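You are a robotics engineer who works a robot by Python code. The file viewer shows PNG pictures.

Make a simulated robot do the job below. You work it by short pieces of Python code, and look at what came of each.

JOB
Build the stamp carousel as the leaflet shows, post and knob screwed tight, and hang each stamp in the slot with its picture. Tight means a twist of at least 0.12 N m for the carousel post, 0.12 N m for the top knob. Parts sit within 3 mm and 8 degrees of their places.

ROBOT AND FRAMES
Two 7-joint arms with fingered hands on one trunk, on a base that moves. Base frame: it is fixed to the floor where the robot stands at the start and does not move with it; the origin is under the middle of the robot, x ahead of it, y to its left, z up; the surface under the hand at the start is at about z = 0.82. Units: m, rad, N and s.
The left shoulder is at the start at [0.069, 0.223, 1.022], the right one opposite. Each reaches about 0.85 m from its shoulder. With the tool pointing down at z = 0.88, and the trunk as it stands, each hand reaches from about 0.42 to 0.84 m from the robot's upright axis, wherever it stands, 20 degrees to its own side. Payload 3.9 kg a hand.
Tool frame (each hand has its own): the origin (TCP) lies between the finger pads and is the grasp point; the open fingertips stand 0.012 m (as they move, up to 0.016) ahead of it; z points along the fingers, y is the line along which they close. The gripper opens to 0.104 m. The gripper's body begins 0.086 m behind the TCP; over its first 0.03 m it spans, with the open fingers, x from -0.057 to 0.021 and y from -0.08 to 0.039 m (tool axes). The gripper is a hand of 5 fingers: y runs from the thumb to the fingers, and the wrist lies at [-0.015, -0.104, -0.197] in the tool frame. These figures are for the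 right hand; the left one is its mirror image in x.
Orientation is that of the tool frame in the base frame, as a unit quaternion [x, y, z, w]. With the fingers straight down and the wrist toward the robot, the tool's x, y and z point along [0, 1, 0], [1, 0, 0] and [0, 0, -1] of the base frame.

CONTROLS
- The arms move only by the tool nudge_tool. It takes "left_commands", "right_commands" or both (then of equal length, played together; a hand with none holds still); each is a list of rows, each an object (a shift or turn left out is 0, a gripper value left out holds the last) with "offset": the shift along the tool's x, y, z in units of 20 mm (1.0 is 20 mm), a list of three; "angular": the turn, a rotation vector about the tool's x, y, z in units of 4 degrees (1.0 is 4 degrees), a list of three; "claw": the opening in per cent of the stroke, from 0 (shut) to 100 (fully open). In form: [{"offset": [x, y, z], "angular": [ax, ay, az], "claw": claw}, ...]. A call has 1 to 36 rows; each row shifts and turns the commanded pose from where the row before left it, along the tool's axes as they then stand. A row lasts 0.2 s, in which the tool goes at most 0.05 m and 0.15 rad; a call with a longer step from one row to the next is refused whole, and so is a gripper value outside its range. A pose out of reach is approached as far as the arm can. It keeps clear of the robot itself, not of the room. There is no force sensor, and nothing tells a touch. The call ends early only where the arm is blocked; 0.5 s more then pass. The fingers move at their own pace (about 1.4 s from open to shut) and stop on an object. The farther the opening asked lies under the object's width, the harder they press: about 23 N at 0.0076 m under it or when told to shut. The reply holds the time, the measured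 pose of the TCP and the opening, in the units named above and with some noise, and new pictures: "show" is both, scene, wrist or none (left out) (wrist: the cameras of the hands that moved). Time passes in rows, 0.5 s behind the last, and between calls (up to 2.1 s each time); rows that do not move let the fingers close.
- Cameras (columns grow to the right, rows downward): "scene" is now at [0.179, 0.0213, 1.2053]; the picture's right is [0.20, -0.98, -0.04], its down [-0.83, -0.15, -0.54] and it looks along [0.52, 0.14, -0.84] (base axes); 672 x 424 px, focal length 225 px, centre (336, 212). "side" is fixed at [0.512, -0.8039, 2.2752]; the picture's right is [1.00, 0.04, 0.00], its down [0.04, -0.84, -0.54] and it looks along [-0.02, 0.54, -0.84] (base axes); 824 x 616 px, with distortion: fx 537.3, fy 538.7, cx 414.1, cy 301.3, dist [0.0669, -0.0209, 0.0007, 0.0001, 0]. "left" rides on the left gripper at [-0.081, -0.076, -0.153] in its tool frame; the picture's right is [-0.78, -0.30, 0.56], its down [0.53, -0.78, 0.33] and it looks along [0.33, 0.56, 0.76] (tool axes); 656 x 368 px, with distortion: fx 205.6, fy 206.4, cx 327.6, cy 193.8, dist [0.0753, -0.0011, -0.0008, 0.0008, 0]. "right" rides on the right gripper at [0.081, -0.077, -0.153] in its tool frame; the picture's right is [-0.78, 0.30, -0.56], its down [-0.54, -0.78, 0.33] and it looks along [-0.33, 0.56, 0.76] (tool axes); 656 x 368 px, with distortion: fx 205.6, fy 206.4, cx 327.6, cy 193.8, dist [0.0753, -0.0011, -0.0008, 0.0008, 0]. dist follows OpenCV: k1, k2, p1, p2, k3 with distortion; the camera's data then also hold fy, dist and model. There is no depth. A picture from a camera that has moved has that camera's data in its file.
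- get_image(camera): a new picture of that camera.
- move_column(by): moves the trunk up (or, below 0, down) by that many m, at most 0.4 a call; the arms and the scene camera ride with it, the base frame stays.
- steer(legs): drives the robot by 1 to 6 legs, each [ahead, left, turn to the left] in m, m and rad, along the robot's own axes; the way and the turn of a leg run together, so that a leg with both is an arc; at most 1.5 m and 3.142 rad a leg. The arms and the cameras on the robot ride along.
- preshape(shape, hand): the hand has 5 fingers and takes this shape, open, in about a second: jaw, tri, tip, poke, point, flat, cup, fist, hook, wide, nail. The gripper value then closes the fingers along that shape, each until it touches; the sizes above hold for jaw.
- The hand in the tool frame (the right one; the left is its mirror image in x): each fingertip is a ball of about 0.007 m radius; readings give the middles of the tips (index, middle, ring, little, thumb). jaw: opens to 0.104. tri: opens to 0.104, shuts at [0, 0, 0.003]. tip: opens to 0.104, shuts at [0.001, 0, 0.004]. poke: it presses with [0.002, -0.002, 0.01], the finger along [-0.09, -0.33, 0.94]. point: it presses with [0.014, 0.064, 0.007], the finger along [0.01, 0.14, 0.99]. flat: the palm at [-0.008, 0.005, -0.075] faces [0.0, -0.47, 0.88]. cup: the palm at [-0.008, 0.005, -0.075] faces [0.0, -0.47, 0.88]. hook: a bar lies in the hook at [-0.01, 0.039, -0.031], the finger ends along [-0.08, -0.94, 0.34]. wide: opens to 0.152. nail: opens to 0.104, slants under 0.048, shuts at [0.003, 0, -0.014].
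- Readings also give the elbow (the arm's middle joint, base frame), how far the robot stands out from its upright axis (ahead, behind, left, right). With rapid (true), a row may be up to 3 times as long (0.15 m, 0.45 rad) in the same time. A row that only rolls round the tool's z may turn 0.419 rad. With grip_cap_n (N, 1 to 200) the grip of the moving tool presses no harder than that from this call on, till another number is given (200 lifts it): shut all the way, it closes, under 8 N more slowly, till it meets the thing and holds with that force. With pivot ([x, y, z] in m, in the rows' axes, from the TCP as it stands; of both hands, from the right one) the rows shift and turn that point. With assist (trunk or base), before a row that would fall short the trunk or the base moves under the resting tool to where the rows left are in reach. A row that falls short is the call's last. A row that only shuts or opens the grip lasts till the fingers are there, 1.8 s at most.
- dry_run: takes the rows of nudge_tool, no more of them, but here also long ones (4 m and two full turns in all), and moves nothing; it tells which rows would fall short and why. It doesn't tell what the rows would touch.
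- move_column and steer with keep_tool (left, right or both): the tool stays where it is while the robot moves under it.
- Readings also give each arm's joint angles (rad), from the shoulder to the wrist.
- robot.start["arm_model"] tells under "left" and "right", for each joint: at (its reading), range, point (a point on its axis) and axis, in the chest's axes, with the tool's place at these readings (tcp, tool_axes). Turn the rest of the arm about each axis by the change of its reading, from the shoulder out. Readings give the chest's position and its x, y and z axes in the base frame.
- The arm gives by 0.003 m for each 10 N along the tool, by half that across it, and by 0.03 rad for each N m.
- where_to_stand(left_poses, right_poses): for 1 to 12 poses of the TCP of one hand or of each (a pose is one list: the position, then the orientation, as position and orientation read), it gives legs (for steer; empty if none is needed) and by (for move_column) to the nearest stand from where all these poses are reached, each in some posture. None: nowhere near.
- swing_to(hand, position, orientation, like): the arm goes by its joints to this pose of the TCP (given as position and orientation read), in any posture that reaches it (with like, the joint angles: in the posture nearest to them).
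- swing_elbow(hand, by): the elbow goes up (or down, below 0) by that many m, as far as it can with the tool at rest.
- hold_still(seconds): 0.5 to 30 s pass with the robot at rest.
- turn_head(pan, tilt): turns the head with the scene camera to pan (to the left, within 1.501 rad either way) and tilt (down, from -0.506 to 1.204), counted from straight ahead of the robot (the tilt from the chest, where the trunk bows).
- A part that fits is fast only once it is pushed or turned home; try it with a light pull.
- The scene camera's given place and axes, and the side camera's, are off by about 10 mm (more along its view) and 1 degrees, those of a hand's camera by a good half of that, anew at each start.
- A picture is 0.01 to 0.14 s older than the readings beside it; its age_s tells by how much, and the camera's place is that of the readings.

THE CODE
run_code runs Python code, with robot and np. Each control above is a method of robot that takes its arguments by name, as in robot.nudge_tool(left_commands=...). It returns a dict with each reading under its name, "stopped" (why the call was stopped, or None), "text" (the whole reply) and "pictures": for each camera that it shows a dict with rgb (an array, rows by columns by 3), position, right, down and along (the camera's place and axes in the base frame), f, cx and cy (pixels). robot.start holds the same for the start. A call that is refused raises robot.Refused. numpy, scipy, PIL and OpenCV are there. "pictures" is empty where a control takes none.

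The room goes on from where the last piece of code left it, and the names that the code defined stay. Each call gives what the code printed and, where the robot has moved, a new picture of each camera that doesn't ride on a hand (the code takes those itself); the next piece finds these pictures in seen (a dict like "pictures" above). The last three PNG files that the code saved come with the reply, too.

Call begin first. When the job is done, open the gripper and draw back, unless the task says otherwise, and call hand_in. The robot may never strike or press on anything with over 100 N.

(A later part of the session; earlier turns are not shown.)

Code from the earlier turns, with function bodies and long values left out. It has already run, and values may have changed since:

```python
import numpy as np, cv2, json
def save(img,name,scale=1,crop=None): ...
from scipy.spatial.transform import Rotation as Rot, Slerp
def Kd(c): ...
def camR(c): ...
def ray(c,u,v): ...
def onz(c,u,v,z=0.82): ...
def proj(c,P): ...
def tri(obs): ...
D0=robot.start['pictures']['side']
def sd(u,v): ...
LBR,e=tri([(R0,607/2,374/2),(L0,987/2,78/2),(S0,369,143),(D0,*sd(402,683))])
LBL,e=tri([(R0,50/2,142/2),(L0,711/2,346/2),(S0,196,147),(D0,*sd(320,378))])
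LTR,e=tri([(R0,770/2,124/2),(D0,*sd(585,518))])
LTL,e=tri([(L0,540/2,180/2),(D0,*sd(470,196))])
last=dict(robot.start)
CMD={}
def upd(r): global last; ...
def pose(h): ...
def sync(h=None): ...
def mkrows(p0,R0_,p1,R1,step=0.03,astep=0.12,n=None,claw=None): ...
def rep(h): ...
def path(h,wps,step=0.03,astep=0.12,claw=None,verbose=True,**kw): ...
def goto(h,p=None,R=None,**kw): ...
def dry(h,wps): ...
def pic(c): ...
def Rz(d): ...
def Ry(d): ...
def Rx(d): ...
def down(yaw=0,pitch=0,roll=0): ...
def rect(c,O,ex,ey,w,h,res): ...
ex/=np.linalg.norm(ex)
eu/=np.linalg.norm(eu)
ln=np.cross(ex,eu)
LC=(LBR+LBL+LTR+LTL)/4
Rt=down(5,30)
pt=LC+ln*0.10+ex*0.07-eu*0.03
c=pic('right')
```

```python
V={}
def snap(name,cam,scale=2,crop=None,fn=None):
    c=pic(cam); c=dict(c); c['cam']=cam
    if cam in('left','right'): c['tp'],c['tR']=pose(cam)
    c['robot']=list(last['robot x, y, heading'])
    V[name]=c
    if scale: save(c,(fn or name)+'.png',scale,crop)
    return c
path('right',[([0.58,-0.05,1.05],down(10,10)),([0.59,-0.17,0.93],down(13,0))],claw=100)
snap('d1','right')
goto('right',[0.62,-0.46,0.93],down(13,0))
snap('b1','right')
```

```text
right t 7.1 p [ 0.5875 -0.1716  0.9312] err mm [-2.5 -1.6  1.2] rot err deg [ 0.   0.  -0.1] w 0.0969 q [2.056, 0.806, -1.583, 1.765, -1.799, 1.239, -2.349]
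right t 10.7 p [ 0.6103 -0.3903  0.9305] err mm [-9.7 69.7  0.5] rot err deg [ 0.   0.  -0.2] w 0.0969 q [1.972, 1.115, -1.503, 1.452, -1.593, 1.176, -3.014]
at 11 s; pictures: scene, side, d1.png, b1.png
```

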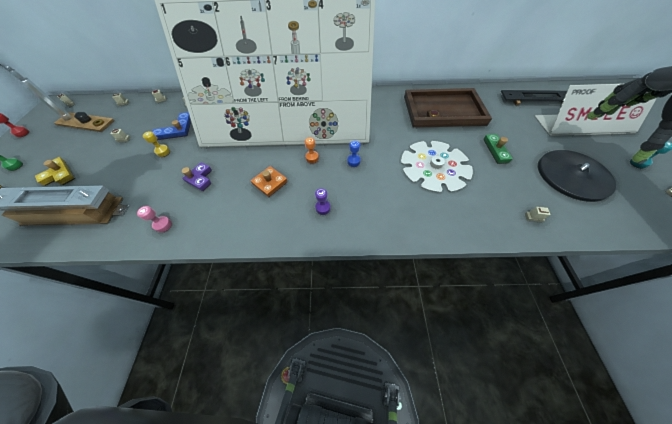

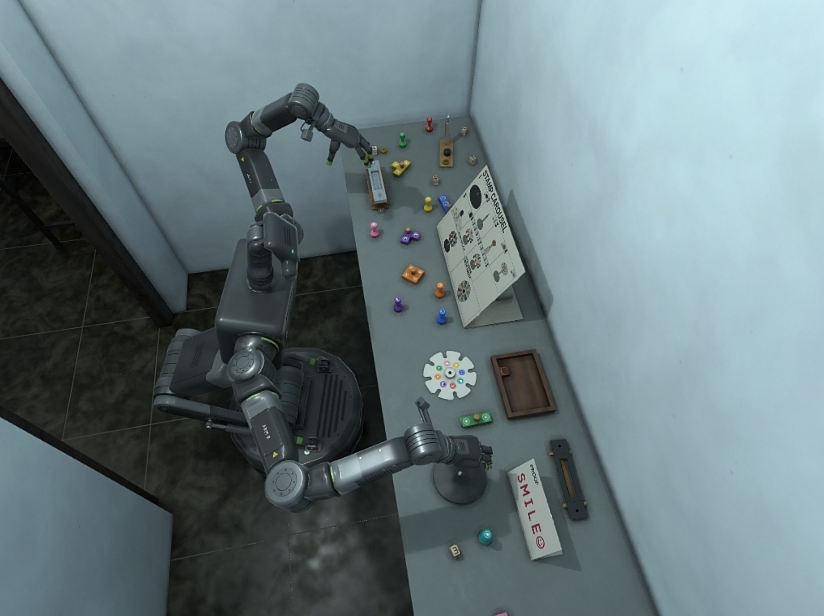

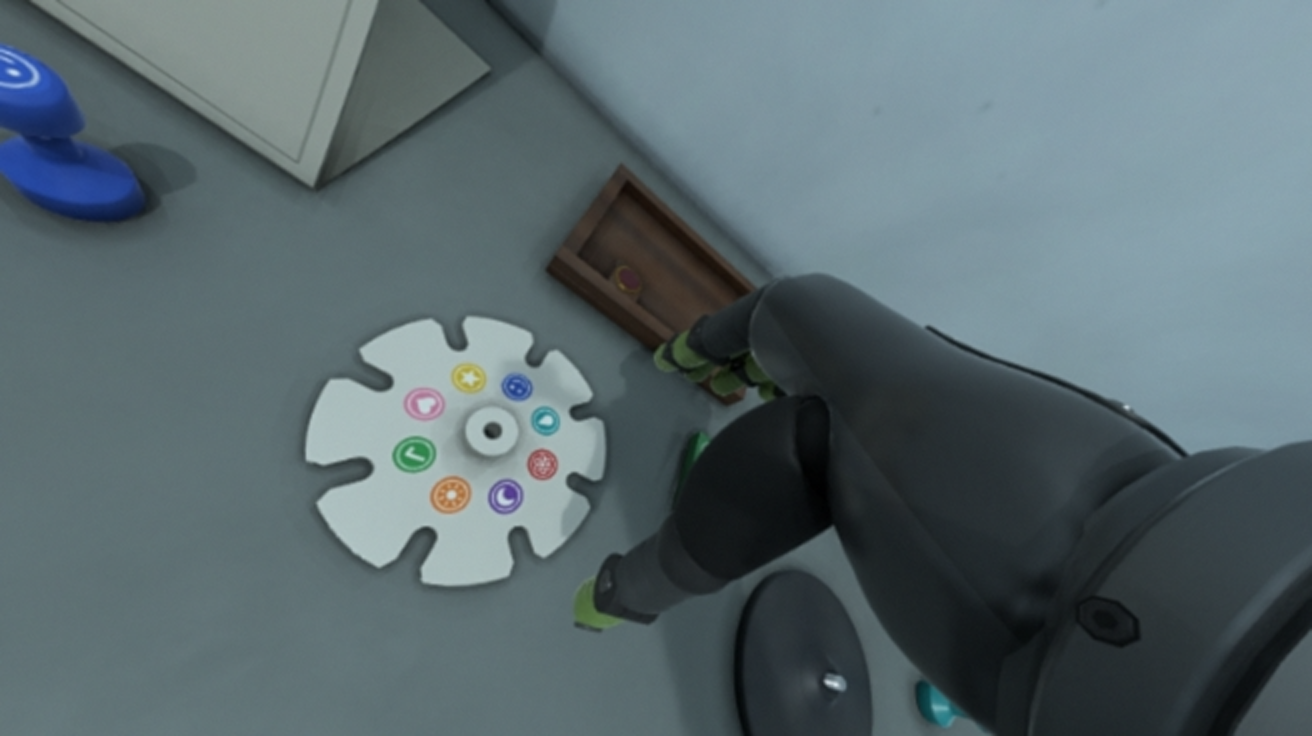

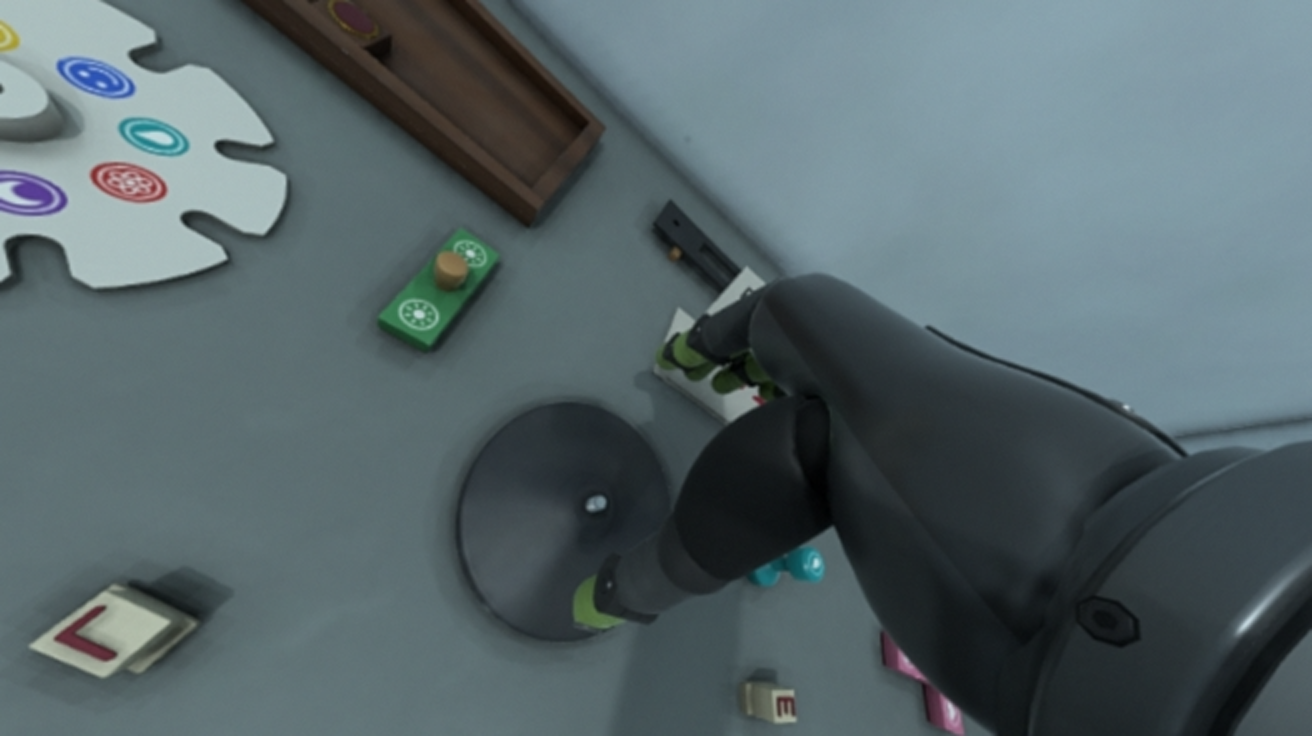

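```python
print(last['text'])
sync()
AM=robot.start['arm_model']
def chest():
    return np.array(last['chest position'],float),np.array(last['chest axes'],float).T
def fk(h,q,ch=None,full=False):
    m=AM[h];R=np.eye(3);t=np.zeros(3);pts=[];axs=[]
    for i in range(7):
        a=np.array(m['axis'][i]);a=a/np.linalg.norm(a);p=np.array(m['point'][i])
        pts.append(R@p+t);axs.append(R@a)
        Ri=Rot.from_rotvec(a*(q[i]-m['at'][i])).as_matrix()
        t=R@(p-Ri@p)+t;R=R@Ri
    cp,cR=ch or chest()
    P=cR@(R@np.array(m['tcp'])+t)+cp;RR=cR@R@np.array(m['tool_axes']).T
    if full: return P,RR,np.array(pts)@cR.T+cp,np.array(axs)@cR.T
    return P,RR
for h in['left','right']:
    P,R=fk(h,last[h+'_joint angles']);print(P-pose(h)[0],np.degrees(Rot.from_matrix(R@pose(h)[1].T).as_rotvec()))
    P,R,pts,axs=fk(h,last[h+'_joint angles'],full=True);print((pts-P)@R,axs@R)
```

```text
time_s: 10.7
left_position: [0.2627, 0.4082, 1.1438]
left_orientation: [0.707, 0.707, 0.0, 0.0]
left_gripper_width: 0.1037
left_shape: jaw
left_fingertips: [[-0.0064, 0.0575, 0.002], [0.0109, 0.0597, 0.0033], [0.0279, 0.0601, 0.0], [0.0425, 0.0572, -0.0186], [0.0002, -0.0594, 0.0021]]
left_joint angles: [1.124, 2.164, -0.024, 1.941, 2.204, -1.604, 0.291]
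left_elbow: [-0.0621, 0.4943, 1.1464]
right_position: [0.6103, -0.3903, 0.9305]
right_orientation: [0.624, 0.782, 0.0, 0.0]
right_gripper_width: 0.0969
right_shape: jaw
right_fingertips: [[0.0066, 0.0541, 0.0042], [-0.011, 0.0588, 0.0038], [-0.0275, 0.0593, 0.0004], [-0.0432, 0.0551, -0.0189], [-0.0003, -0.0592, 0.0005]]
right_joint angles: [1.972, 1.115, -1.503, 1.452, -1.593, 1.176, -3.014]
right_elbow: [0.2269, -0.5084, 1.0553]
right hand out of reach, approached as far as the arm can: row 8 (row 8: joint 7 at its end (1 is at the shoulder); short by 0.013 m and 0.0 rad)
right joints allow a turn about the tool's z of: [2.618, 0.0]
trunk travel left (down, up): [-0.145, 0.246]
robot x, y, heading: [-0.0012, -0.0016, -0.004]
stands out: [0.688, 0.433, 0.571, 0.571]
chest position: [0.0309, -0.0001, 1.0276]
chest axes: [[0.9781, 0.0, -0.208], [0.0, 1.0, 0.0], [0.208, 0.0, 0.9781]]
head pan, tilt: [0.208, 0.794]
[ 0.0002 -0.0022  0.0019] [ 0.139  -0.1022 -0.0497]
[[-0.2552 -0.1932  0.1244]
 [-0.1857 -0.1933  0.1245]
 [-0.1042 -0.2368  0.091 ]
 [ 0.0862 -0.326  -0.003 ]
 [ 0.0739 -0.2575 -0.0733]
 [ 0.015  -0.1045 -0.1972]
 [ 0.015  -0.0714 -0.1533]] [[-1.      0.0008 -0.0003]
 [ 0.0008  0.6112 -0.7914]
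 [-0.8289  0.4431  0.3414]
 [ 0.5592  0.6409  0.5258]
 [ 0.2867 -0.7446  0.6027]
 [-0.958  -0.2291  0.1726]
 [ 0.0001 -0.6018 -0.7985]]
[-0.0007 -0.0013 -0.0006] [ 0.1435 -0.1163  0.095 ]
[[ 0.3507 -0.4734 -0.0902]
 [ 0.2829 -0.4888 -0.0902]
 [ 0.1875 -0.4671 -0.0984]
 [-0.0307 -0.3977 -0.1223]
 [-0.0392 -0.3025 -0.147 ]
 [-0.0151 -0.1045 -0.1972]
 [-0.015  -0.0714 -0.1533]] [[-0.9747 -0.2236 -0.0004]
 [-0.0426  0.184   0.9819]
 [-0.9718  0.2206 -0.0835]
 [ 0.0268 -0.2486 -0.9681]
 [ 0.1175  0.9626 -0.2439]
 [ 0.9919 -0.1016  0.0765]
 [ 0.0001  0.6018  0.7985]]
at 11 s; pictures: none, as the robot has not moved
```

```python
from scipy.optimize import least_squares
def ik(h,p,R,q0,ch=None,wq=0.002,margin=0.03):
    lo,hi=np.array(AM[h]['range']).T;lo=lo+margin;hi=hi-margin
    q=np.clip(np.array(q0,float),lo,hi);ch=ch or chest()
    for it in range(60):
        P,RR,pts,axs=fk(h,q,ch,True)
        e=np.r_[p-P,0.3*Rot.from_matrix(R@RR.T).as_rotvec()]
        if np.linalg.norm(e)<1e-4: break
        J=np.r_[np.cross(axs,P-pts).T,0.3*axs.T]
        free=np.ones(7,bool)
        for k in range(3):
            Jf=J*free
            dq=Jf.T@np.linalg.solve(Jf@Jf.T+1e-4*np.eye(6),e)
            bad=((q<=lo+1e-6)&(dq<0))|((q>=hi-1e-6)&(dq>0))
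            if not bad.any(): break
            free&=~bad
        s=min(1,0.4/max(1e-9,np.abs(dq).max()))
        q=np.clip(q+s*dq,lo,hi)
    return q,np.linalg.norm(e)
TH=np.radians(13.6)
def T(P): P=np.array(P,float);return np.r_[np.cos(TH)*P[0]+np.sin(TH)*P[1],-np.sin(TH)*P[0]+np.cos(TH)*P[1],P[2:]]
def W(u,v,z=None):
    a=[np.cos(TH)*u-np.sin(TH)*v,np.sin(TH)*u+np.cos(TH)*v]
    return np.array(a if z is None else a+[z])
for n,uv in dict(part=(173,515),part2=(166,610),door1=(187,272),door2=(165,327),door3=(150,322),wall=(340,253)).items(): print(n,T(onz(D0,*uv,0)))
for n,uv in dict(tl=(342,127),tb=(470,116),e1=(358,255),e2=(413,612),bk=(648,582)).items(): print(n,T(onz(D0,*uv,0.82)))
def path(h,wps,step=0.03,astep=0.12,claw=None,verbose=True,**kw):
    p0,Ra=CMD[h];rows=[]
    for p1,R1 in wps:
        p1=p0 if p1 is None else np.array(p1,float); R1=Ra if R1 is None else R1
        rows+=mkrows(p0,Ra,p1,R1,step,astep,claw=claw);p0,Ra=p1,R1
    r=None
    for i in range(0,len(rows),36):
        r=upd(robot.nudge_tool(**{h+'_commands':rows[i:i+36]},**kw))
        bad=[l for l in r['text'].split('\n') if 'out of reach' in l or 'short' in l or 'blocked' in l]
        if r['stopped'] or bad:
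            print('STOPPED',r['stopped'],bad);CMD[h]=(p0,Ra);rep(h);sync(h);raise RuntimeError('short')
    CMD[h]=(p0,Ra)
    if verbose: rep(h)
    return r
r=upd(robot.turn_head(pan=1.0,tilt=0.6));save(r['pictures']['scene'],'h1.png',2);V['h1']=r['pictures']['scene']
r=upd(robot.turn_head(pan=-1.3,tilt=0.7));save(r['pictures']['scene'],'h2.png',2);V['h2']=r['pictures']['scene']
print(r['text'])
```

```text
part [-0.5354 -0.2645  0.    ]
part2 [-0.5405 -0.588   0.    ]
door1 [-0.5233  0.9339  0.    ]
door2 [-0.6159  0.62    0.    ]
door3 [-0.6869  0.6626  0.    ]
wall [0.2623 0.9074 0.    ]
tl [0.3651 0.8873 0.82  ]
tb [0.8871 0.8526 0.82  ]
e1 [0.3379 0.2351 0.82  ]
e2 [ 0.3219 -0.8207  0.82  ]
bk [ 0.88   -0.8638  0.82  ]
time_s: 17.9
left_position: [0.2627, 0.4081, 1.1438]
left_orientation: [0.707, 0.707, 0.0, 0.0]
left_gripper_width: 0.1037
left_shape: jaw
left_fingertips: [[-0.0064, 0.0575, 0.002], [0.0109, 0.0597, 0.0033], [0.0279, 0.0601, 0.0], [0.0425, 0.0572, -0.0186], [0.0002, -0.0594, 0.0021]]
left_joint angles: [1.124, 2.164, -0.024, 1.941, 2.204, -1.604, 0.291]
left_elbow: [-0.0621, 0.4943, 1.1464]
right_position: [0.6103, -0.3903, 0.9304]
right_orientation: [0.624, 0.782, 0.0, 0.0]
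right_gripper_width: 0.0964
right_shape: jaw
right_fingertips: [[0.0063, 0.0581, 0.0029], [-0.011, 0.0588, 0.0038], [-0.0275, 0.0593, 0.0004], [-0.0432, 0.0551, -0.0189], [-0.0003, -0.0592, 0.0005]]
right_joint angles: [1.972, 1.115, -1.503, 1.452, -1.593, 1.176, -3.014]
right_elbow: [0.2269, -0.5084, 1.0553]
trunk travel left (down, up): [-0.145, 0.246]
robot x, y, heading: [-0.0012, -0.0016, -0.004]
stands out: [0.688, 0.433, 0.571, 0.571]
chest position: [0.0308, -0.0002, 1.0276]
chest axes: [[0.9781, 0.0, -0.208], [0.0, 1.0, 0.0001], [0.208, -0.0001, 0.9781]]
head pan, tilt: [-1.297, 0.7]
at 18 s; pictures: scene, side, h1.png, h2.png
```

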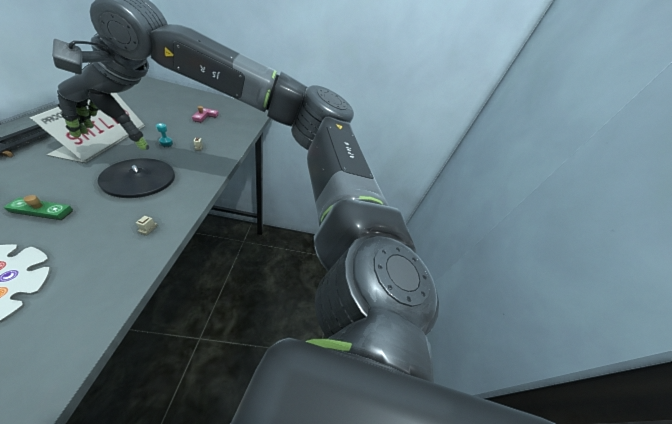

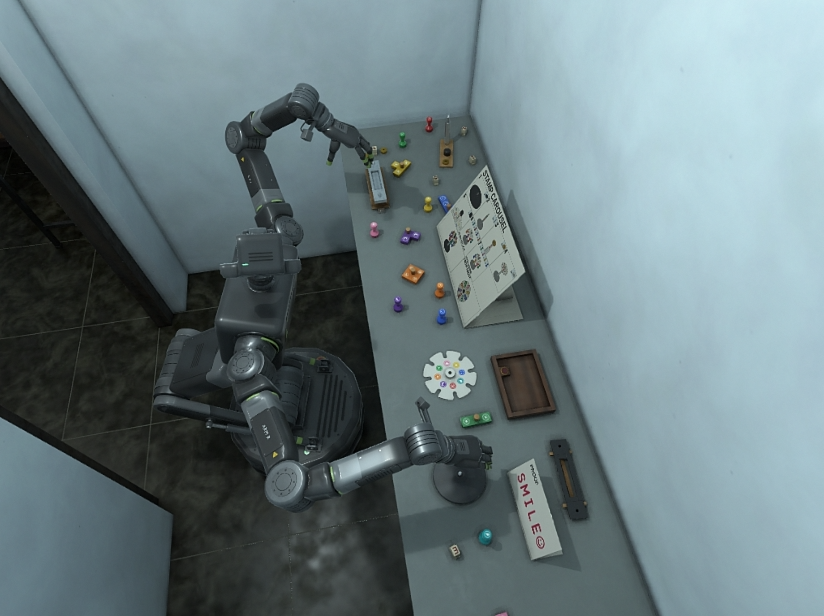

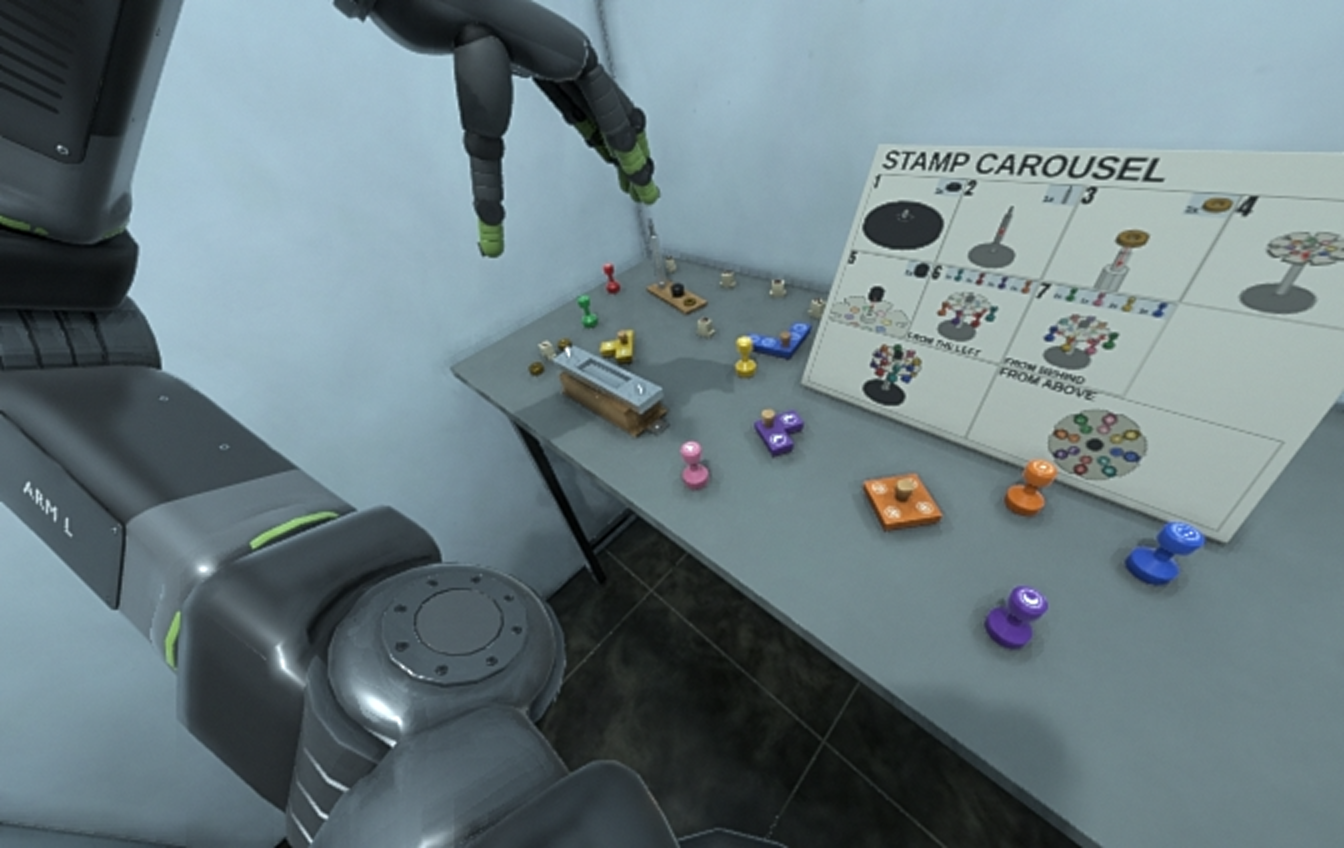

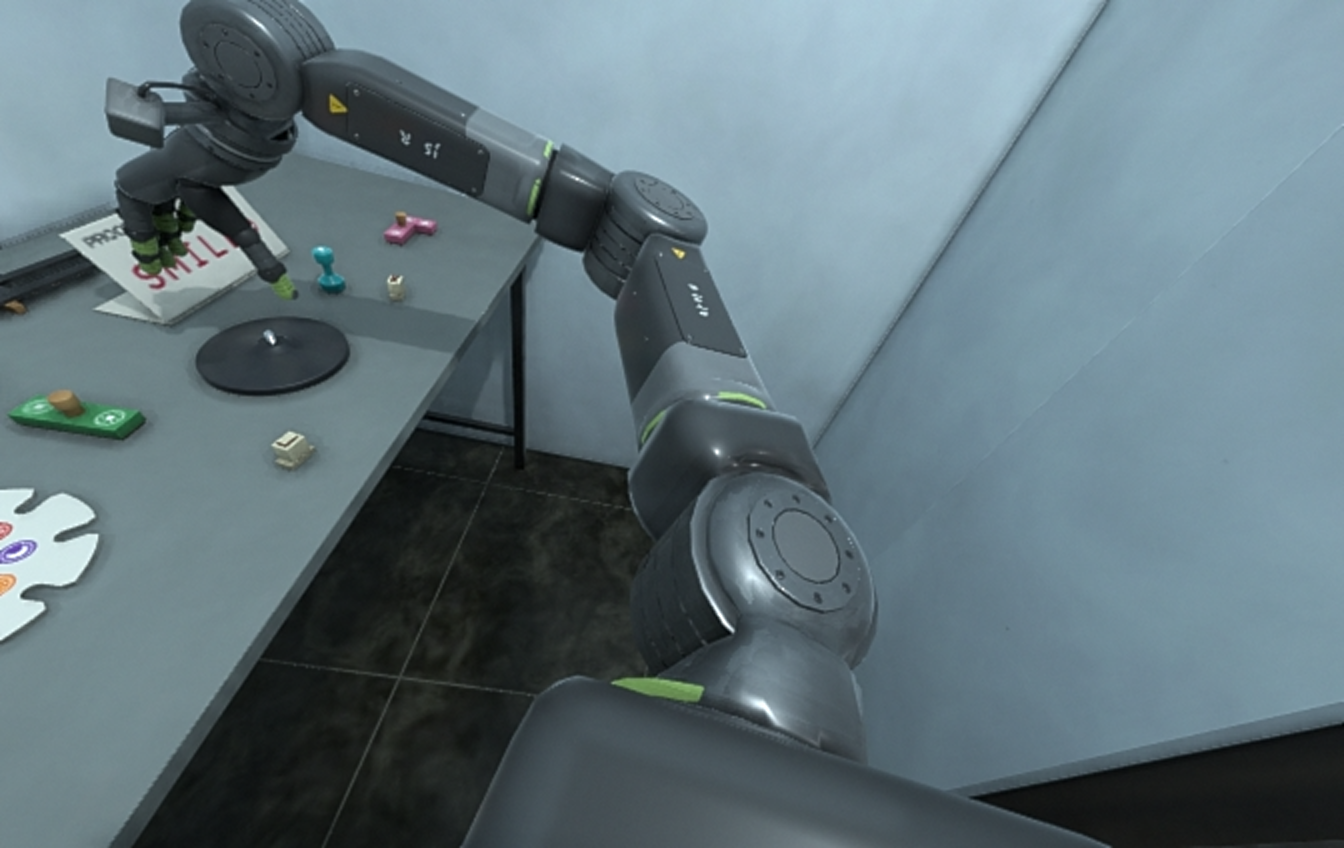

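```python
upd(robot.turn_head(pan=0.1,tilt=0.75))
goto('right',[0.48,-0.28,1.10],down(5,0))
q=np.array(last['right_joint angles']);print(q)
q2=q.copy();q2[4]+=np.pi;q2[5]*=-1;q2[6]+=np.pi
print(q2,fk('right',q2)[0])
for s in np.linspace(0,1,7): print(fk('right',q+(q2-q)*s)[0])
# mirror check
print(fk('left',q2)[0],fk('left',q2,full=True)[2][3],fk('right',q2,full=True)[2][3])
```

```text
right t 24.7 p [ 0.4797 -0.279   1.1008] err mm [-0.3  1.   0.8] rot err deg [-0.1 -0.3  0.1] w 0.0964 q [2.325, 1.037, -1.325, 1.812, -1.546, 1.702, -2.438]
[ 2.325  1.037 -1.325  1.812 -1.546  1.702 -2.438]
[ 2.325   1.037  -1.325   1.812   1.5956 -1.702   0.7036] [ 0.4794 -0.2812  1.0989]
[ 0.4793 -0.281   1.099 ]
[ 0.446  -0.1234  1.186 ]
[ 0.4235 -0.0933  1.3499]
[ 0.4875 -0.1815  1.4456]
[ 0.58   -0.2737  1.3827]
[ 0.5878 -0.2967  1.2238]
[ 0.4794 -0.2812  1.0989]
[0.4794 0.2764 1.1002] [0.2238 0.4929 1.1203] [ 0.2237 -0.4975  1.1182]
at 25 s; pictures: scene, side
```

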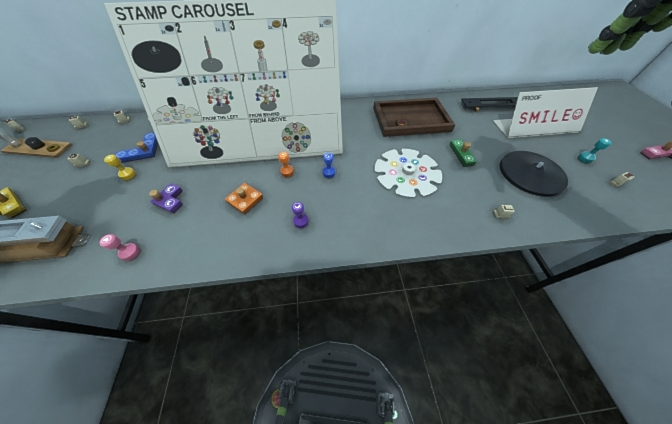

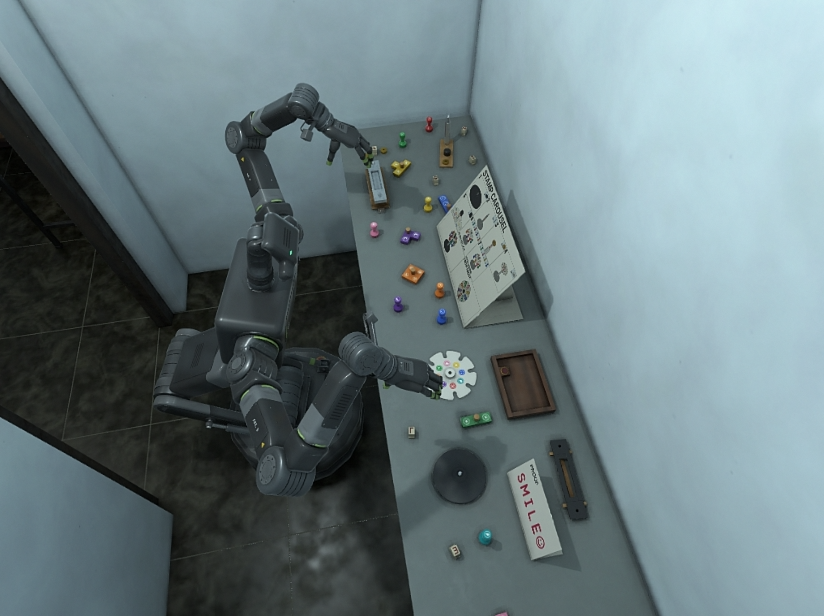

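```python
def swing(h,p,R,like=None):
    kw={} if like is None else {'like':[float(x) for x in like]}
    r=upd(robot.swing_to(hand=h,position=[float(x) for x in p],orientation=Rot.from_matrix(R).as_quat().tolist(),**kw))
    CMD[h]=(np.array(p,float),R);rep(h)
    if r['stopped']: print('STOPPED',r['stopped']);sync(h)
    return r
try:
    r=swing('right',CMD['right'][0],CMD['right'][1],q2);print(r['text'])
except robot.Refused as e: print('refused',e)
```

```text
right t 32.5 p [ 0.4799 -0.2789  1.0998] err mm [-0.1  1.1 -0.2] rot err deg [0.  0.  0.1] w 0.0964 q [2.316, 1.028, -1.279, 1.794, 1.595, -1.737, 0.696]
time_s: 32.5
left_position: [0.2624, 0.4086, 1.1437]
left_orientation: [0.707, 0.707, 0.0, 0.0]
left_gripper_width: 0.1037
left_shape: jaw
left_fingertips: [[-0.0064, 0.0575, 0.002], [0.0109, 0.0597, 0.0033], [0.0279, 0.0601, 0.0], [0.0425, 0.0572, -0.0186], [0.0002, -0.0594, 0.0021]]
left_joint angles: [1.121, 2.175, -0.007, 1.922, 2.217, -1.614, 0.284]
left_elbow: [-0.062, 0.4913, 1.1453]
right_position: [0.4799, -0.2789, 1.0998]
right_orientation: [0.675, 0.738, 0.0, 0.0]
right_gripper_width: 0.0964
right_shape: jaw
right_fingertips: [[0.0063, 0.0581, 0.0029], [-0.011, 0.0588, 0.0038], [-0.0275, 0.0593, 0.0004], [-0.0432, 0.0551, -0.0189], [-0.0003, -0.0592, 0.0005]]
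right_joint angles: [2.316, 1.028, -1.279, 1.794, 1.595, -1.737, 0.696]
right_elbow: [0.2293, -0.4961, 1.1135]
trunk travel left (down, up): [-0.145, 0.246]
robot x, y, heading: [-0.0012, -0.0016, -0.004]
stands out: [0.557, 0.435, 0.569, 0.567]
chest position: [0.0325, 0.0001, 1.0232]
chest axes: [[0.9762, -0.0001, -0.2168], [0.0, 1.0, -0.0003], [0.2168, 0.0003, 0.9762]]
head pan, tilt: [0.101, 0.75]
at 33 s; pictures: scene, side
```

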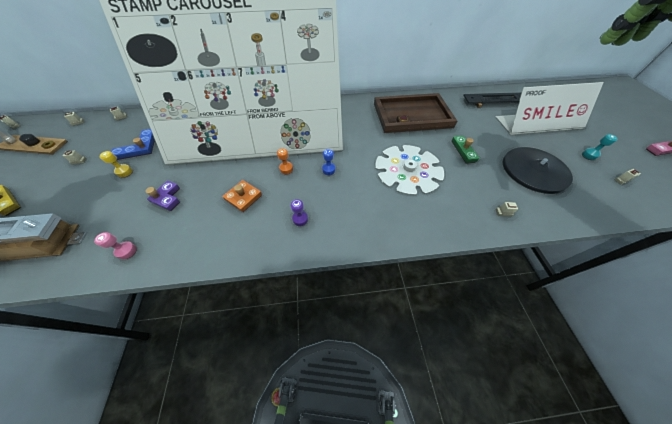

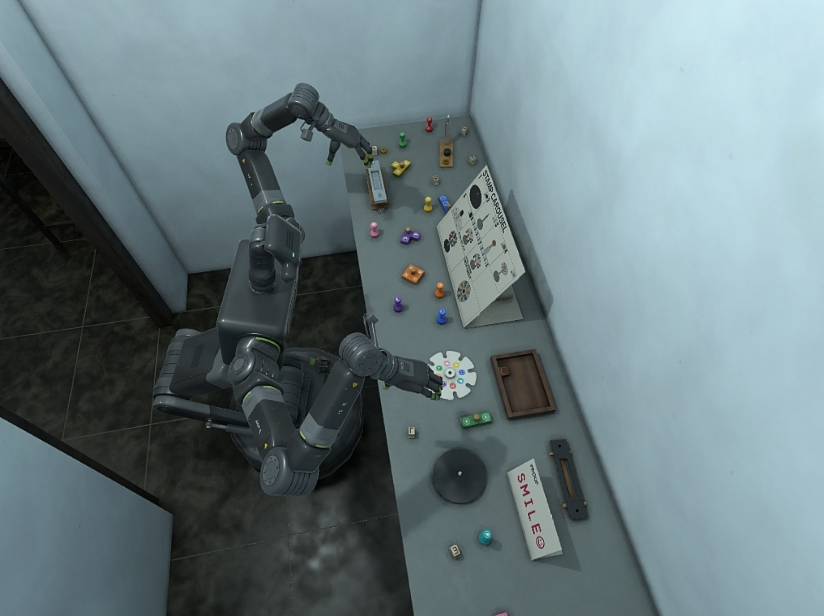

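```python
r=upd(robot.move_column(by=0.12));sync();print(r['text'])
DC=np.array([0.59,-0.118,0.824])
cal=[([0.56,-0.17,0.93],down(10,0)),([0.58,-0.16,0.88],down(10,0)),([0.60,-0.13,0.92],down(55,0)),([0.55,-0.15,0.92],down(-35,0)),([0.53,-0.17,0.90],down(10,25)),([0.58,-0.2,0.93],down(10,-15)),([0.56,-0.15,0.92],down(20,0,25)),([0.57,-0.19,0.92],down(10,0,-20))]
dry('right',cal)
```

```text
time_s: 36.8
left_position: [0.2633, 0.4101, 1.2638]
left_orientation: [0.707, 0.707, -0.001, 0.0]
left_gripper_width: 0.1037
left_shape: jaw
left_fingertips: [[-0.0064, 0.0575, 0.002], [0.0109, 0.0597, 0.0033], [0.0279, 0.0601, 0.0], [0.0425, 0.0572, -0.0186], [0.0002, -0.0594, 0.0021]]
left_joint angles: [0.787, 1.997, 0.162, 1.918, 2.058, -1.646, 0.384]
left_elbow: [-0.052, 0.5216, 1.2651]
right_position: [0.4818, -0.2794, 1.2203]
right_orientation: [0.675, 0.738, 0.0, 0.0]
right_gripper_width: 0.0964
right_shape: jaw
right_fingertips: [[0.0063, 0.0581, 0.0029], [-0.011, 0.0588, 0.0038], [-0.0275, 0.0593, 0.0004], [-0.0432, 0.0551, -0.0189], [-0.0003, -0.0592, 0.0005]]
right_joint angles: [1.749, 0.845, -0.794, 1.684, 1.297, -1.925, 0.59]
right_elbow: [0.2513, -0.456, 1.189]
trunk travel left (down, up): [-0.265, 0.126]
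robot x, y, heading: [-0.0012, -0.0016, -0.004]
stands out: [0.558, 0.387, 0.596, 0.538]
chest position: [-0.0129, 0.0006, 1.1488]
chest axes: [[0.9982, -0.0001, -0.0593], [0.0, 1.0, -0.0006], [0.0593, 0.0006, 0.9982]]
head pan, tilt: [0.101, 0.75]
every row is in reach
right fingertips at the last pose, as now bent (base frame): [[0.625, -0.176, 0.915], [0.628, -0.192, 0.92], [0.631, -0.207, 0.929], [0.629, -0.215, 0.952], [0.51, -0.201, 0.919]]
at 37 s; pictures: scene, side
```

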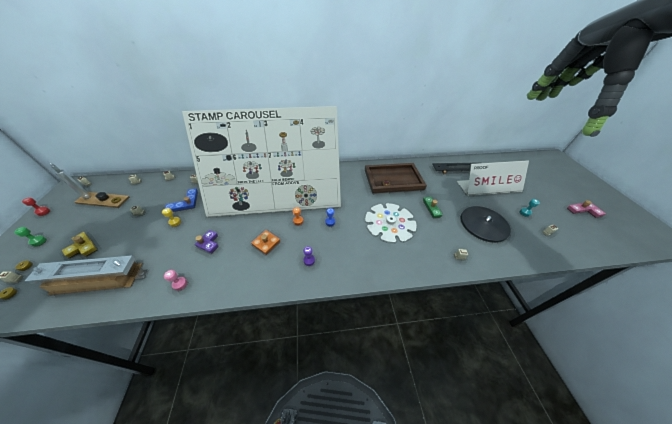

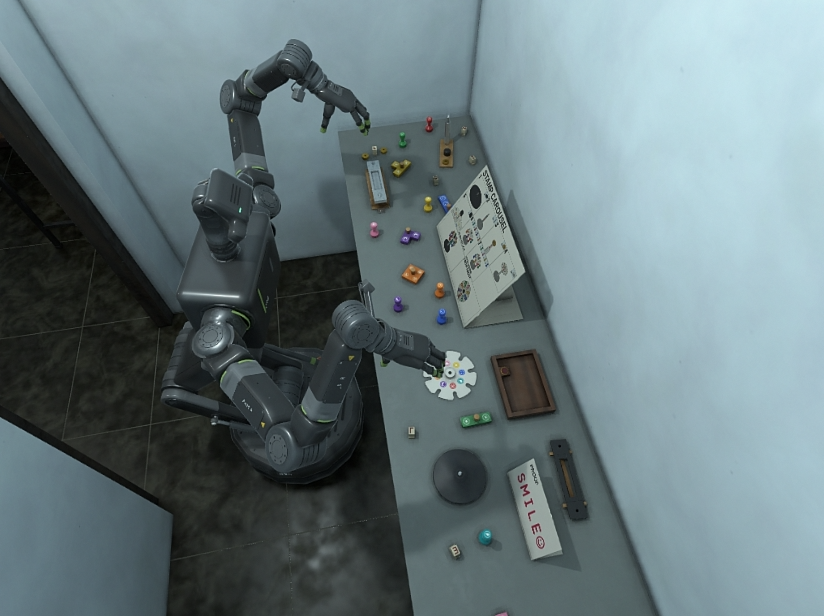

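```python
def mosaic(imgs,name,cols=3,scale=1):
    imgs=[i['rgb'] if isinstance(i,dict) else i for i in imgs]
    h=max(i.shape[0] for i in imgs);w=max(i.shape[1] for i in imgs)
    rows=(len(imgs)+cols-1)//cols;M=np.zeros((rows*h,cols*w,3),np.uint8)
    for k,i in enumerate(imgs): M[k//cols*h:k//cols*h+i.shape[0],k%cols*w:k%cols*w+i.shape[1]]=i
    save(M,name,scale)
def hold(t=0.5): return upd(robot.hold_still(seconds=t))
def top(c,P,half=0.09,res=0.0004):
    # top view, up = +x(base), right = -y
    return rect(c,np.array(P)+[half,half,0],np.array([0,-1.,0]),np.array([-1.,0,0]),2*half,2*half,res)
for i,(p,R) in enumerate(cal):
    goto('right',p,R,claw=100,step=0.025,astep=0.1);hold();snap(f'cr{i}','right',0)
rep('right')
mosaic([top(V[f'cr{i}'],DC) for i in range(8)],'m.png',4)
```

```text
right t 42.8 p [ 0.5579 -0.1717  0.9294] err mm [-2.1 -1.7 -0.6] rot err deg [-0.   0.2 -0. ] w 0.0964 q [1.26, 0.744, -1.131, 1.765, 0.895, -1.325, 0.764]
right t 44.9 p [ 0.5778 -0.1614  0.88  ] err mm [-2.2 -1.4  0. ] rot err deg [-0.   0.2 -0. ] w 0.0964 q [1.197, 0.677, -1.178, 1.646, 0.817, -1.215, 0.756]
right t 48.1 p [ 0.5978 -0.1299  0.92  ] err mm [-2.2  0.1  0. ] rot err deg [-0.2  0.1 -0.1] w 0.0964 q [1.299, 0.578, -1.1, 1.312, 1.435, -1.154, -0.349]
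right t 52.9 p [ 0.5484 -0.1519  0.9215] err mm [-1.6 -1.9  1.5] rot err deg [ 0.1 -0.4  0.1] w 0.0964 q [1.285, 0.503, -1.208, 1.712, 0.623, -1.843, 1.564]
right t 56.2 p [ 0.528  -0.1694  0.9002] err mm [-2.   0.6  0.2] rot err deg [-0.2 -0.1  0. ] w 0.0964 q [1.108, 0.96, -1.342, 2.107, 0.211, -1.012, 1.267]
right t 59.2 p [ 0.5786 -0.2022  0.9318] err mm [-1.4 -2.2  1.8] rot err deg [0.  0.2 0.1] w 0.0964 q [1.501, 0.67, -1.363, 1.414, 1.251, -1.354, 0.56]
right t 62.5 p [ 0.5593 -0.1507  0.9193] err mm [-0.7 -0.7 -0.7] rot err deg [-0.1  0.   0. ] w 0.0964 q [1.262, 0.838, -1.199, 1.576, 1.48, -0.915, 0.435]
right t 65.8 p [ 0.5678 -0.1905  0.9195] err mm [-2.2 -0.5 -0.5] rot err deg [-0.3 -0.1 -0. ] w 0.0964 q [1.463, 0.674, -1.475, 1.749, 0.733, -1.419, 0.826]
right t 66.4 p [ 0.5679 -0.1905  0.92  ] err mm [-2.1 -0.5  0. ] rot err deg [-0.3 -0.1 -0. ] w 0.0964 q [1.463, 0.674, -1.473, 1.749, 0.735, -1.419, 0.824]
at 67 s; pictures: scene, side, m.png
```

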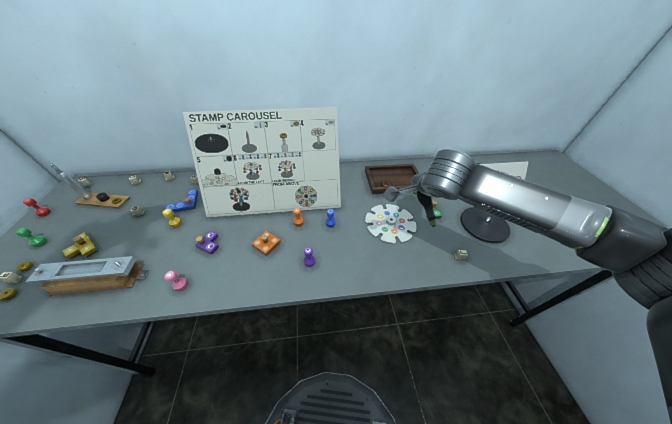

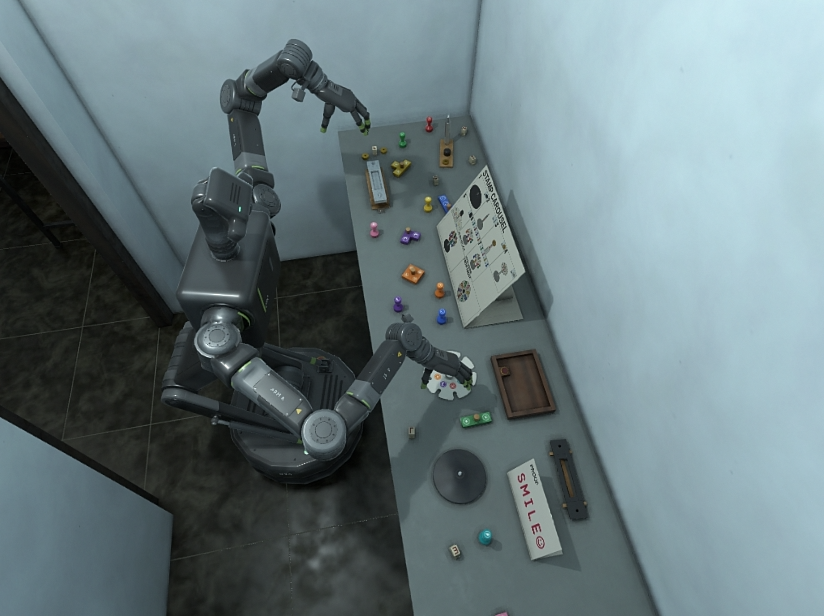

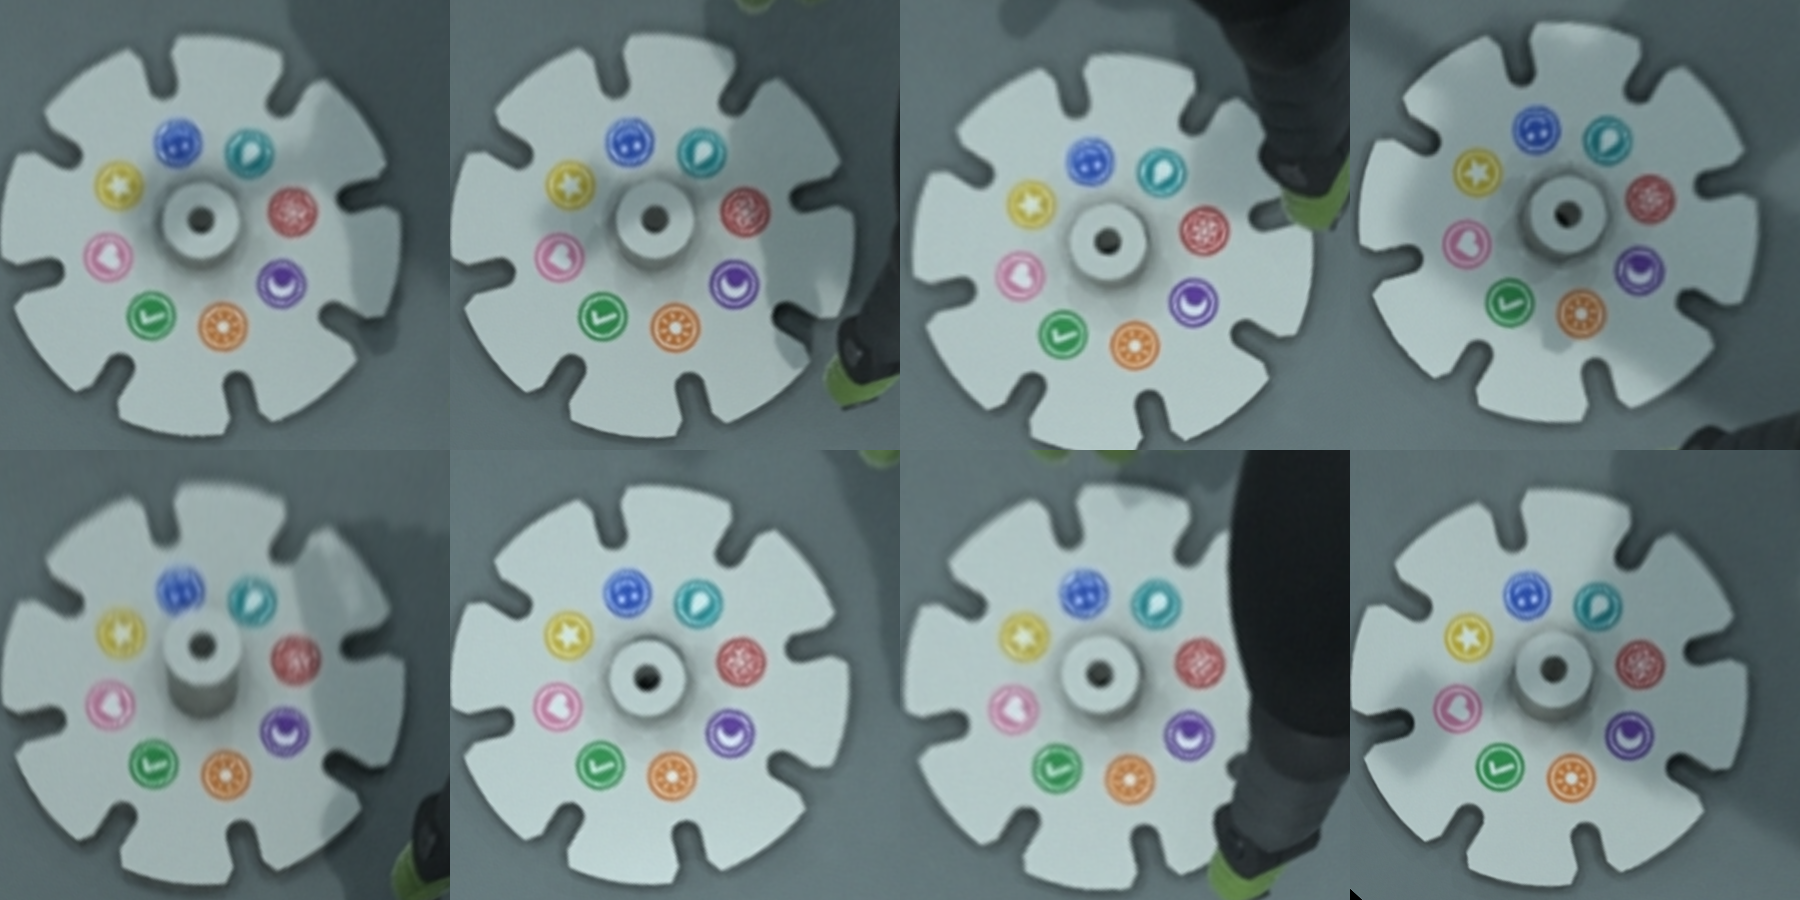

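```python
from scipy import ndimage as ndi
NAMES=['teal','red','purple','orange','green','pink','yellow','blue']
def discpts(c,P,half=0.07,res=0.00025,amin=0.75,amax=1.35):
    im=top(c,P,half,res);lab=cv2.cvtColor(cv2.GaussianBlur(im,(0,0),1.5),cv2.COLOR_RGB2LAB).astype(float)
    br=lab[...,0]>np.percentile(lab[...,0],60)
    a0=np.median(lab[...,1][br]);b0=np.median(lab[...,2][br])
    ch=np.hypot(lab[...,1]-a0,lab[...,2]-b0)
    m=ndi.binary_fill_holes(ch>10);m=ndi.binary_opening(m,iterations=3)
    L,n=ndi.label(m);out=[]
    for k in range(1,n+1):
        mk=L==k;A=mk.sum()*res*res/(np.pi*0.0103**2)
        if not amin<A<amax: continue
        thr=0.5*np.percentile(ch[mk],80)
        mk2=ndi.binary_fill_holes(ndi.binary_closing((ch>thr)&ndi.binary_dilation(mk,iterations=4),iterations=5))
        cs,_=cv2.findContours(mk2.astype(np.uint8),cv2.RETR_EXTERNAL,cv2.CHAIN_APPROX_NONE)
        hull=cv2.convexHull(max(cs,key=len));M=cv2.moments(hull);x,y=M['m10']/M['m00'],M['m01']/M['m00']
        hue=np.degrees(np.arctan2((lab[...,2]-b0)[mk].mean(),(lab[...,1]-a0)[mk].mean()))
        X=np.array(P)+[half-y*res,half-x*res,0]
        out.append((hue,X,proj(c,X),A))
    return out
o=discpts(V['cr5'],DC)
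for x in o: print(x)
```

```text
(np.float64(-68.22783153496762), array([ 0.6227, -0.0989,  0.824 ]), array([254.7738, 152.0542]), np.float64(1.1032007378282829))
(np.float64(-147.06643489468567), array([ 0.6186, -0.1273,  0.824 ]), array([269.7647, 170.0135]), np.float64(0.8611079021090389))
(np.float64(94.92125221826163), array([ 0.6058, -0.0753,  0.824 ]), array([229.3471, 146.6509]), np.float64(1.1337670679771883))
(np.float64(17.71306345025106), array([ 0.5953, -0.1443,  0.824 ]), array([267.8324, 191.549 ]), np.float64(1.0709466961987633))
(np.float64(-12.371170943533363), array([ 0.5773, -0.071 ,  0.824 ]), array([207.2332, 159.63  ]), np.float64(1.0499440644400062))
(np.float64(-50.09895189798305), array([ 0.5666, -0.14  ,  0.824 ]), array([249.3485, 206.0734]), np.float64(1.078822683108297))
(np.float64(145.31104548969412), array([ 0.554, -0.088,  0.824]), array([203.895 , 184.3117]), np.float64(1.0081263244203382))
(np.float64(57.71755497417706), array([ 0.5496, -0.1165,  0.824 ]), array([222.4663, 203.9044]), np.float64(1.0679463202332264))
at 67 s; pictures: none, as the robot has not moved
```

```python
HUE=dict(teal=-147,red=17.7,purple=-50,orange=58,green=145,pink=-12,yellow=95,blue=-68)
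def discobs(c,P,**kw):
    d={}
    for hue,X,uv,A in discpts(c,P,**kw):
        n=min(HUE,key=lambda n:abs((HUE[n]-hue+180)%360-180))
        if np.linalg.norm(X[:2]-np.array(P)[:2])<0.055: d[n]=uv
    return d
DEL={'left':np.zeros(7),'right':np.zeros(7),'scene':np.zeros(7),'side':np.zeros(7)}
def corr(c,d=None):
    if c.get('corrected'): return c
    d=DEL[c['cam']] if d is None else d
    R=camR(c);R2=R@Rot.from_rotvec(d[3:6]).as_matrix()
    o=dict(c);o['position']=c['position']+R@d[:3];o['right'],o['down'],o['along']=R2.T
    o['f']=c['f']*(1+d[6]);o['fy']=c.get('fy',c['f'])*(1+d[6]);o['corrected']=True
    return o
OB=[]
for i in range(8):
    d=discobs(V[f'cr{i}'],DC+[0,0.01,0]);print(i,len(d))
    for n,uv in d.items():
        if not(i==4 and n in('blue','teal')): OB.append((f'cr{i}',n,uv))
def dmodel(x): # centre xyz, radius, angle of teal
    return {n:x[:3]+x[3]*np.array([np.cos(x[4]-k*np.pi/4),np.sin(x[4]-k*np.pi/4),0]) for k,n in enumerate(NAMES)}
def res(x,usef=False):
    d=np.r_[x[5:11],x[11] if usef else 0];M=dmodel(x);cs={k:corr(V[k],d) for k in set(o[0] for o in OB)}
    return np.r_[np.concatenate([proj(cs[k],M[n])-uv for k,n,uv in OB]),x[11]*1]
for usef in(False,True):
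    s=least_squares(res,np.r_[DC,0.038,-0.5,np.zeros(7)],args=(usef,),x_scale=0.01)
    print(s.x,np.std(s.fun));print(np.sqrt(np.diag(np.linalg.inv(s.jac.T@s.jac)))*np.std(s.fun))
    for i in range(8): print(i,np.mean([s.fun[2*j:2*j+2] for j,o in enumerate(OB) if o[0]==f'cr{i}'],0))
    if not usef: sR=s.x.copy()
```

```text
0 8
1 8
2 8
3 7
4 7
5 8
6 8
7 8
[ 0.5852 -0.1179  0.8255  0.0366 -0.5288  0.0041  0.0079  0.0096  0.0102 -0.0005 -0.0132  0.    ] 0.2550307489104864
[0.0001 0.0001 0.0002 0.0001 0.0016 0.0005 0.0005 0.0003 0.0017 0.0018 0.0012 0.255 ]
0 [0.2823 0.5218]
1 [0.1801 0.2387]
2 [ 0.1224 -0.3385]
3 [-0.1973 -0.3649]
4 [-0.0416 -0.2862]
5 [-0.0542  0.0815]
6 [-0.098   0.1662]
7 [-0.2023 -0.0872]
[ 0.5851 -0.1179  0.8255  0.0366 -0.5294  0.0046  0.0078  0.0079  0.0096 -0.0029 -0.0126  0.0093] 0.2505692746149823
[0.0001 0.0001 0.0002 0.0001 0.0016 0.0005 0.0005 0.0009 0.0017 0.0021 0.0012 0.0045]
0 [0.2517 0.5073]
1 [0.16  0.219]
2 [ 0.1247 -0.3418]
3 [-0.1858 -0.3521]
4 [-0.0709 -0.2849]
5 [-0.095   0.0521]
6 [-0.0403  0.1888]
7 [-0.1729 -0.0622]
at 67 s; pictures: none, as the robot has not moved
```

```python
DEL['right']=np.r_[sR[5:11],0]
def snap(name,cam,scale=2,crop=None,fn=None):
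    c=pic(cam); c=dict(c); c['cam']=cam
    if cam in('left','right'):
        c['tp'],c['tR']=pose(cam); c['tips']=np.array(last[cam+'_fingertips'])
    c['robot']=list(last['robot x, y, heading'])
    V[name]=c
    if scale: save(c,(fn or name)+'.png',scale,crop)
    return corr(c)
def C(n): return corr(V[n])
def zoom(c,ctr,half=40,s=8,pts=None,circ=None,lines=None,gamma=1.0,grid=False):
    # ctr: pixel or 3D point
    if len(ctr)==3: ctr=proj(c,ctr)
    hx,hy=(half,half) if np.isscalar(half) else half
    x0,y0=int(round(ctr[0]))-hx,int(round(ctr[1]))-hy
    M=np.array([[s,0,-x0*s],[0,s,-y0*s]],float)
    im=cv2.warpAffine(c['rgb'],M,(2*hx*s,2*hy*s),flags=cv2.INTER_CUBIC)
    if gamma!=1: im=(255*(im/255.)**gamma).astype(np.uint8)
    f=lambda P:((np.atleast_2d(proj(c,P))-[x0,y0])*s)
    if pts is not None:
        for u in f(pts): cv2.drawMarker(im,tuple(int(round(a)) for a in u),(255,0,0),cv2.MARKER_CROSS,9,1)
    for P,rad in (circ or []):
        a=np.linspace(0,2*np.pi,49)[:-1];Q=np.array(P)+rad*np.c_[np.cos(a),np.sin(a),0*a]
        for u in f(Q)[::(1 if rad>0.008 else 2)]: cv2.circle(im,tuple(int(round(a)) for a in u),1,(255,40,40),-1)
    for A,B in (lines or []):
        u=f(np.linspace(A,B,12));cv2.polylines(im,[np.round(u).astype(np.int32)],False,(255,255,0),1)
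    st=10 if hx<=60 else 20
    for x in range((x0//st+1)*st,x0+2*hx,st):
        cv2.line(im,((x-x0)*s,0),((x-x0)*s,8),(255,255,0),1);cv2.putText(im,str(x),((x-x0)*s-12,20),0,0.38,(255,255,0),1)
    for y in range((y0//st+1)*st,y0+2*hy,st):
        cv2.line(im,(0,(y-y0)*s),(8,(y-y0)*s),(255,255,0),1);cv2.putText(im,str(y),(10,(y-y0)*s+4),0,0.38,(255,255,0),1)
    return im
goto('right',[0.57,-0.40,0.90],down(10,0),claw=100);hold();c=snap('b2','right',0)
tips=c['tp']+c['tips']@c['tR'].T
i1=zoom(c,tips[0],30,8,pts=tips);i2=zoom(c,tips[4],30,8,pts=tips)
goto('right',[0.60,-0.46,0.88],down(10,0));hold();c2=snap('b3','right',0)
goto('right',[0.56,-0.44,0.89],down(10,45));hold();c3=snap('b4','right',2)
B0=np.array([0.61,-0.411,0.835])
mosaic([i1,i2,zoom(c,B0,30,8),zoom(c2,B0,30,8),zoom(c3,B0,30,8)],'m.png',3)
```

```text
right t 71.0 p [ 0.5695 -0.4011  0.9004] err mm [-0.5 -1.1  0.4] rot err deg [-0.1  0.1 -0. ] w 0.0964 q [1.372, 1.143, -1.361, 1.484, 1.347, -0.901, 0.199]
right t 73.9 p [ 0.6006 -0.46    0.8829] err mm [0.6 0.  2.9] rot err deg [-0.2  0.1 -0. ] w 0.0964 q [1.337, 1.061, -1.314, 1.164, 1.504, -0.871, -0.112]
right t 77.0 p [ 0.5572 -0.4402  0.8903] err mm [-2.8 -0.2  0.3] rot err deg [-0.1 -0.3 -0. ] w 0.0964 q [0.12, 1.157, -0.269, 1.623, 0.552, 0.031, 0.585]
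at 78 s; pictures: scene, side, b4.png, m.png
```

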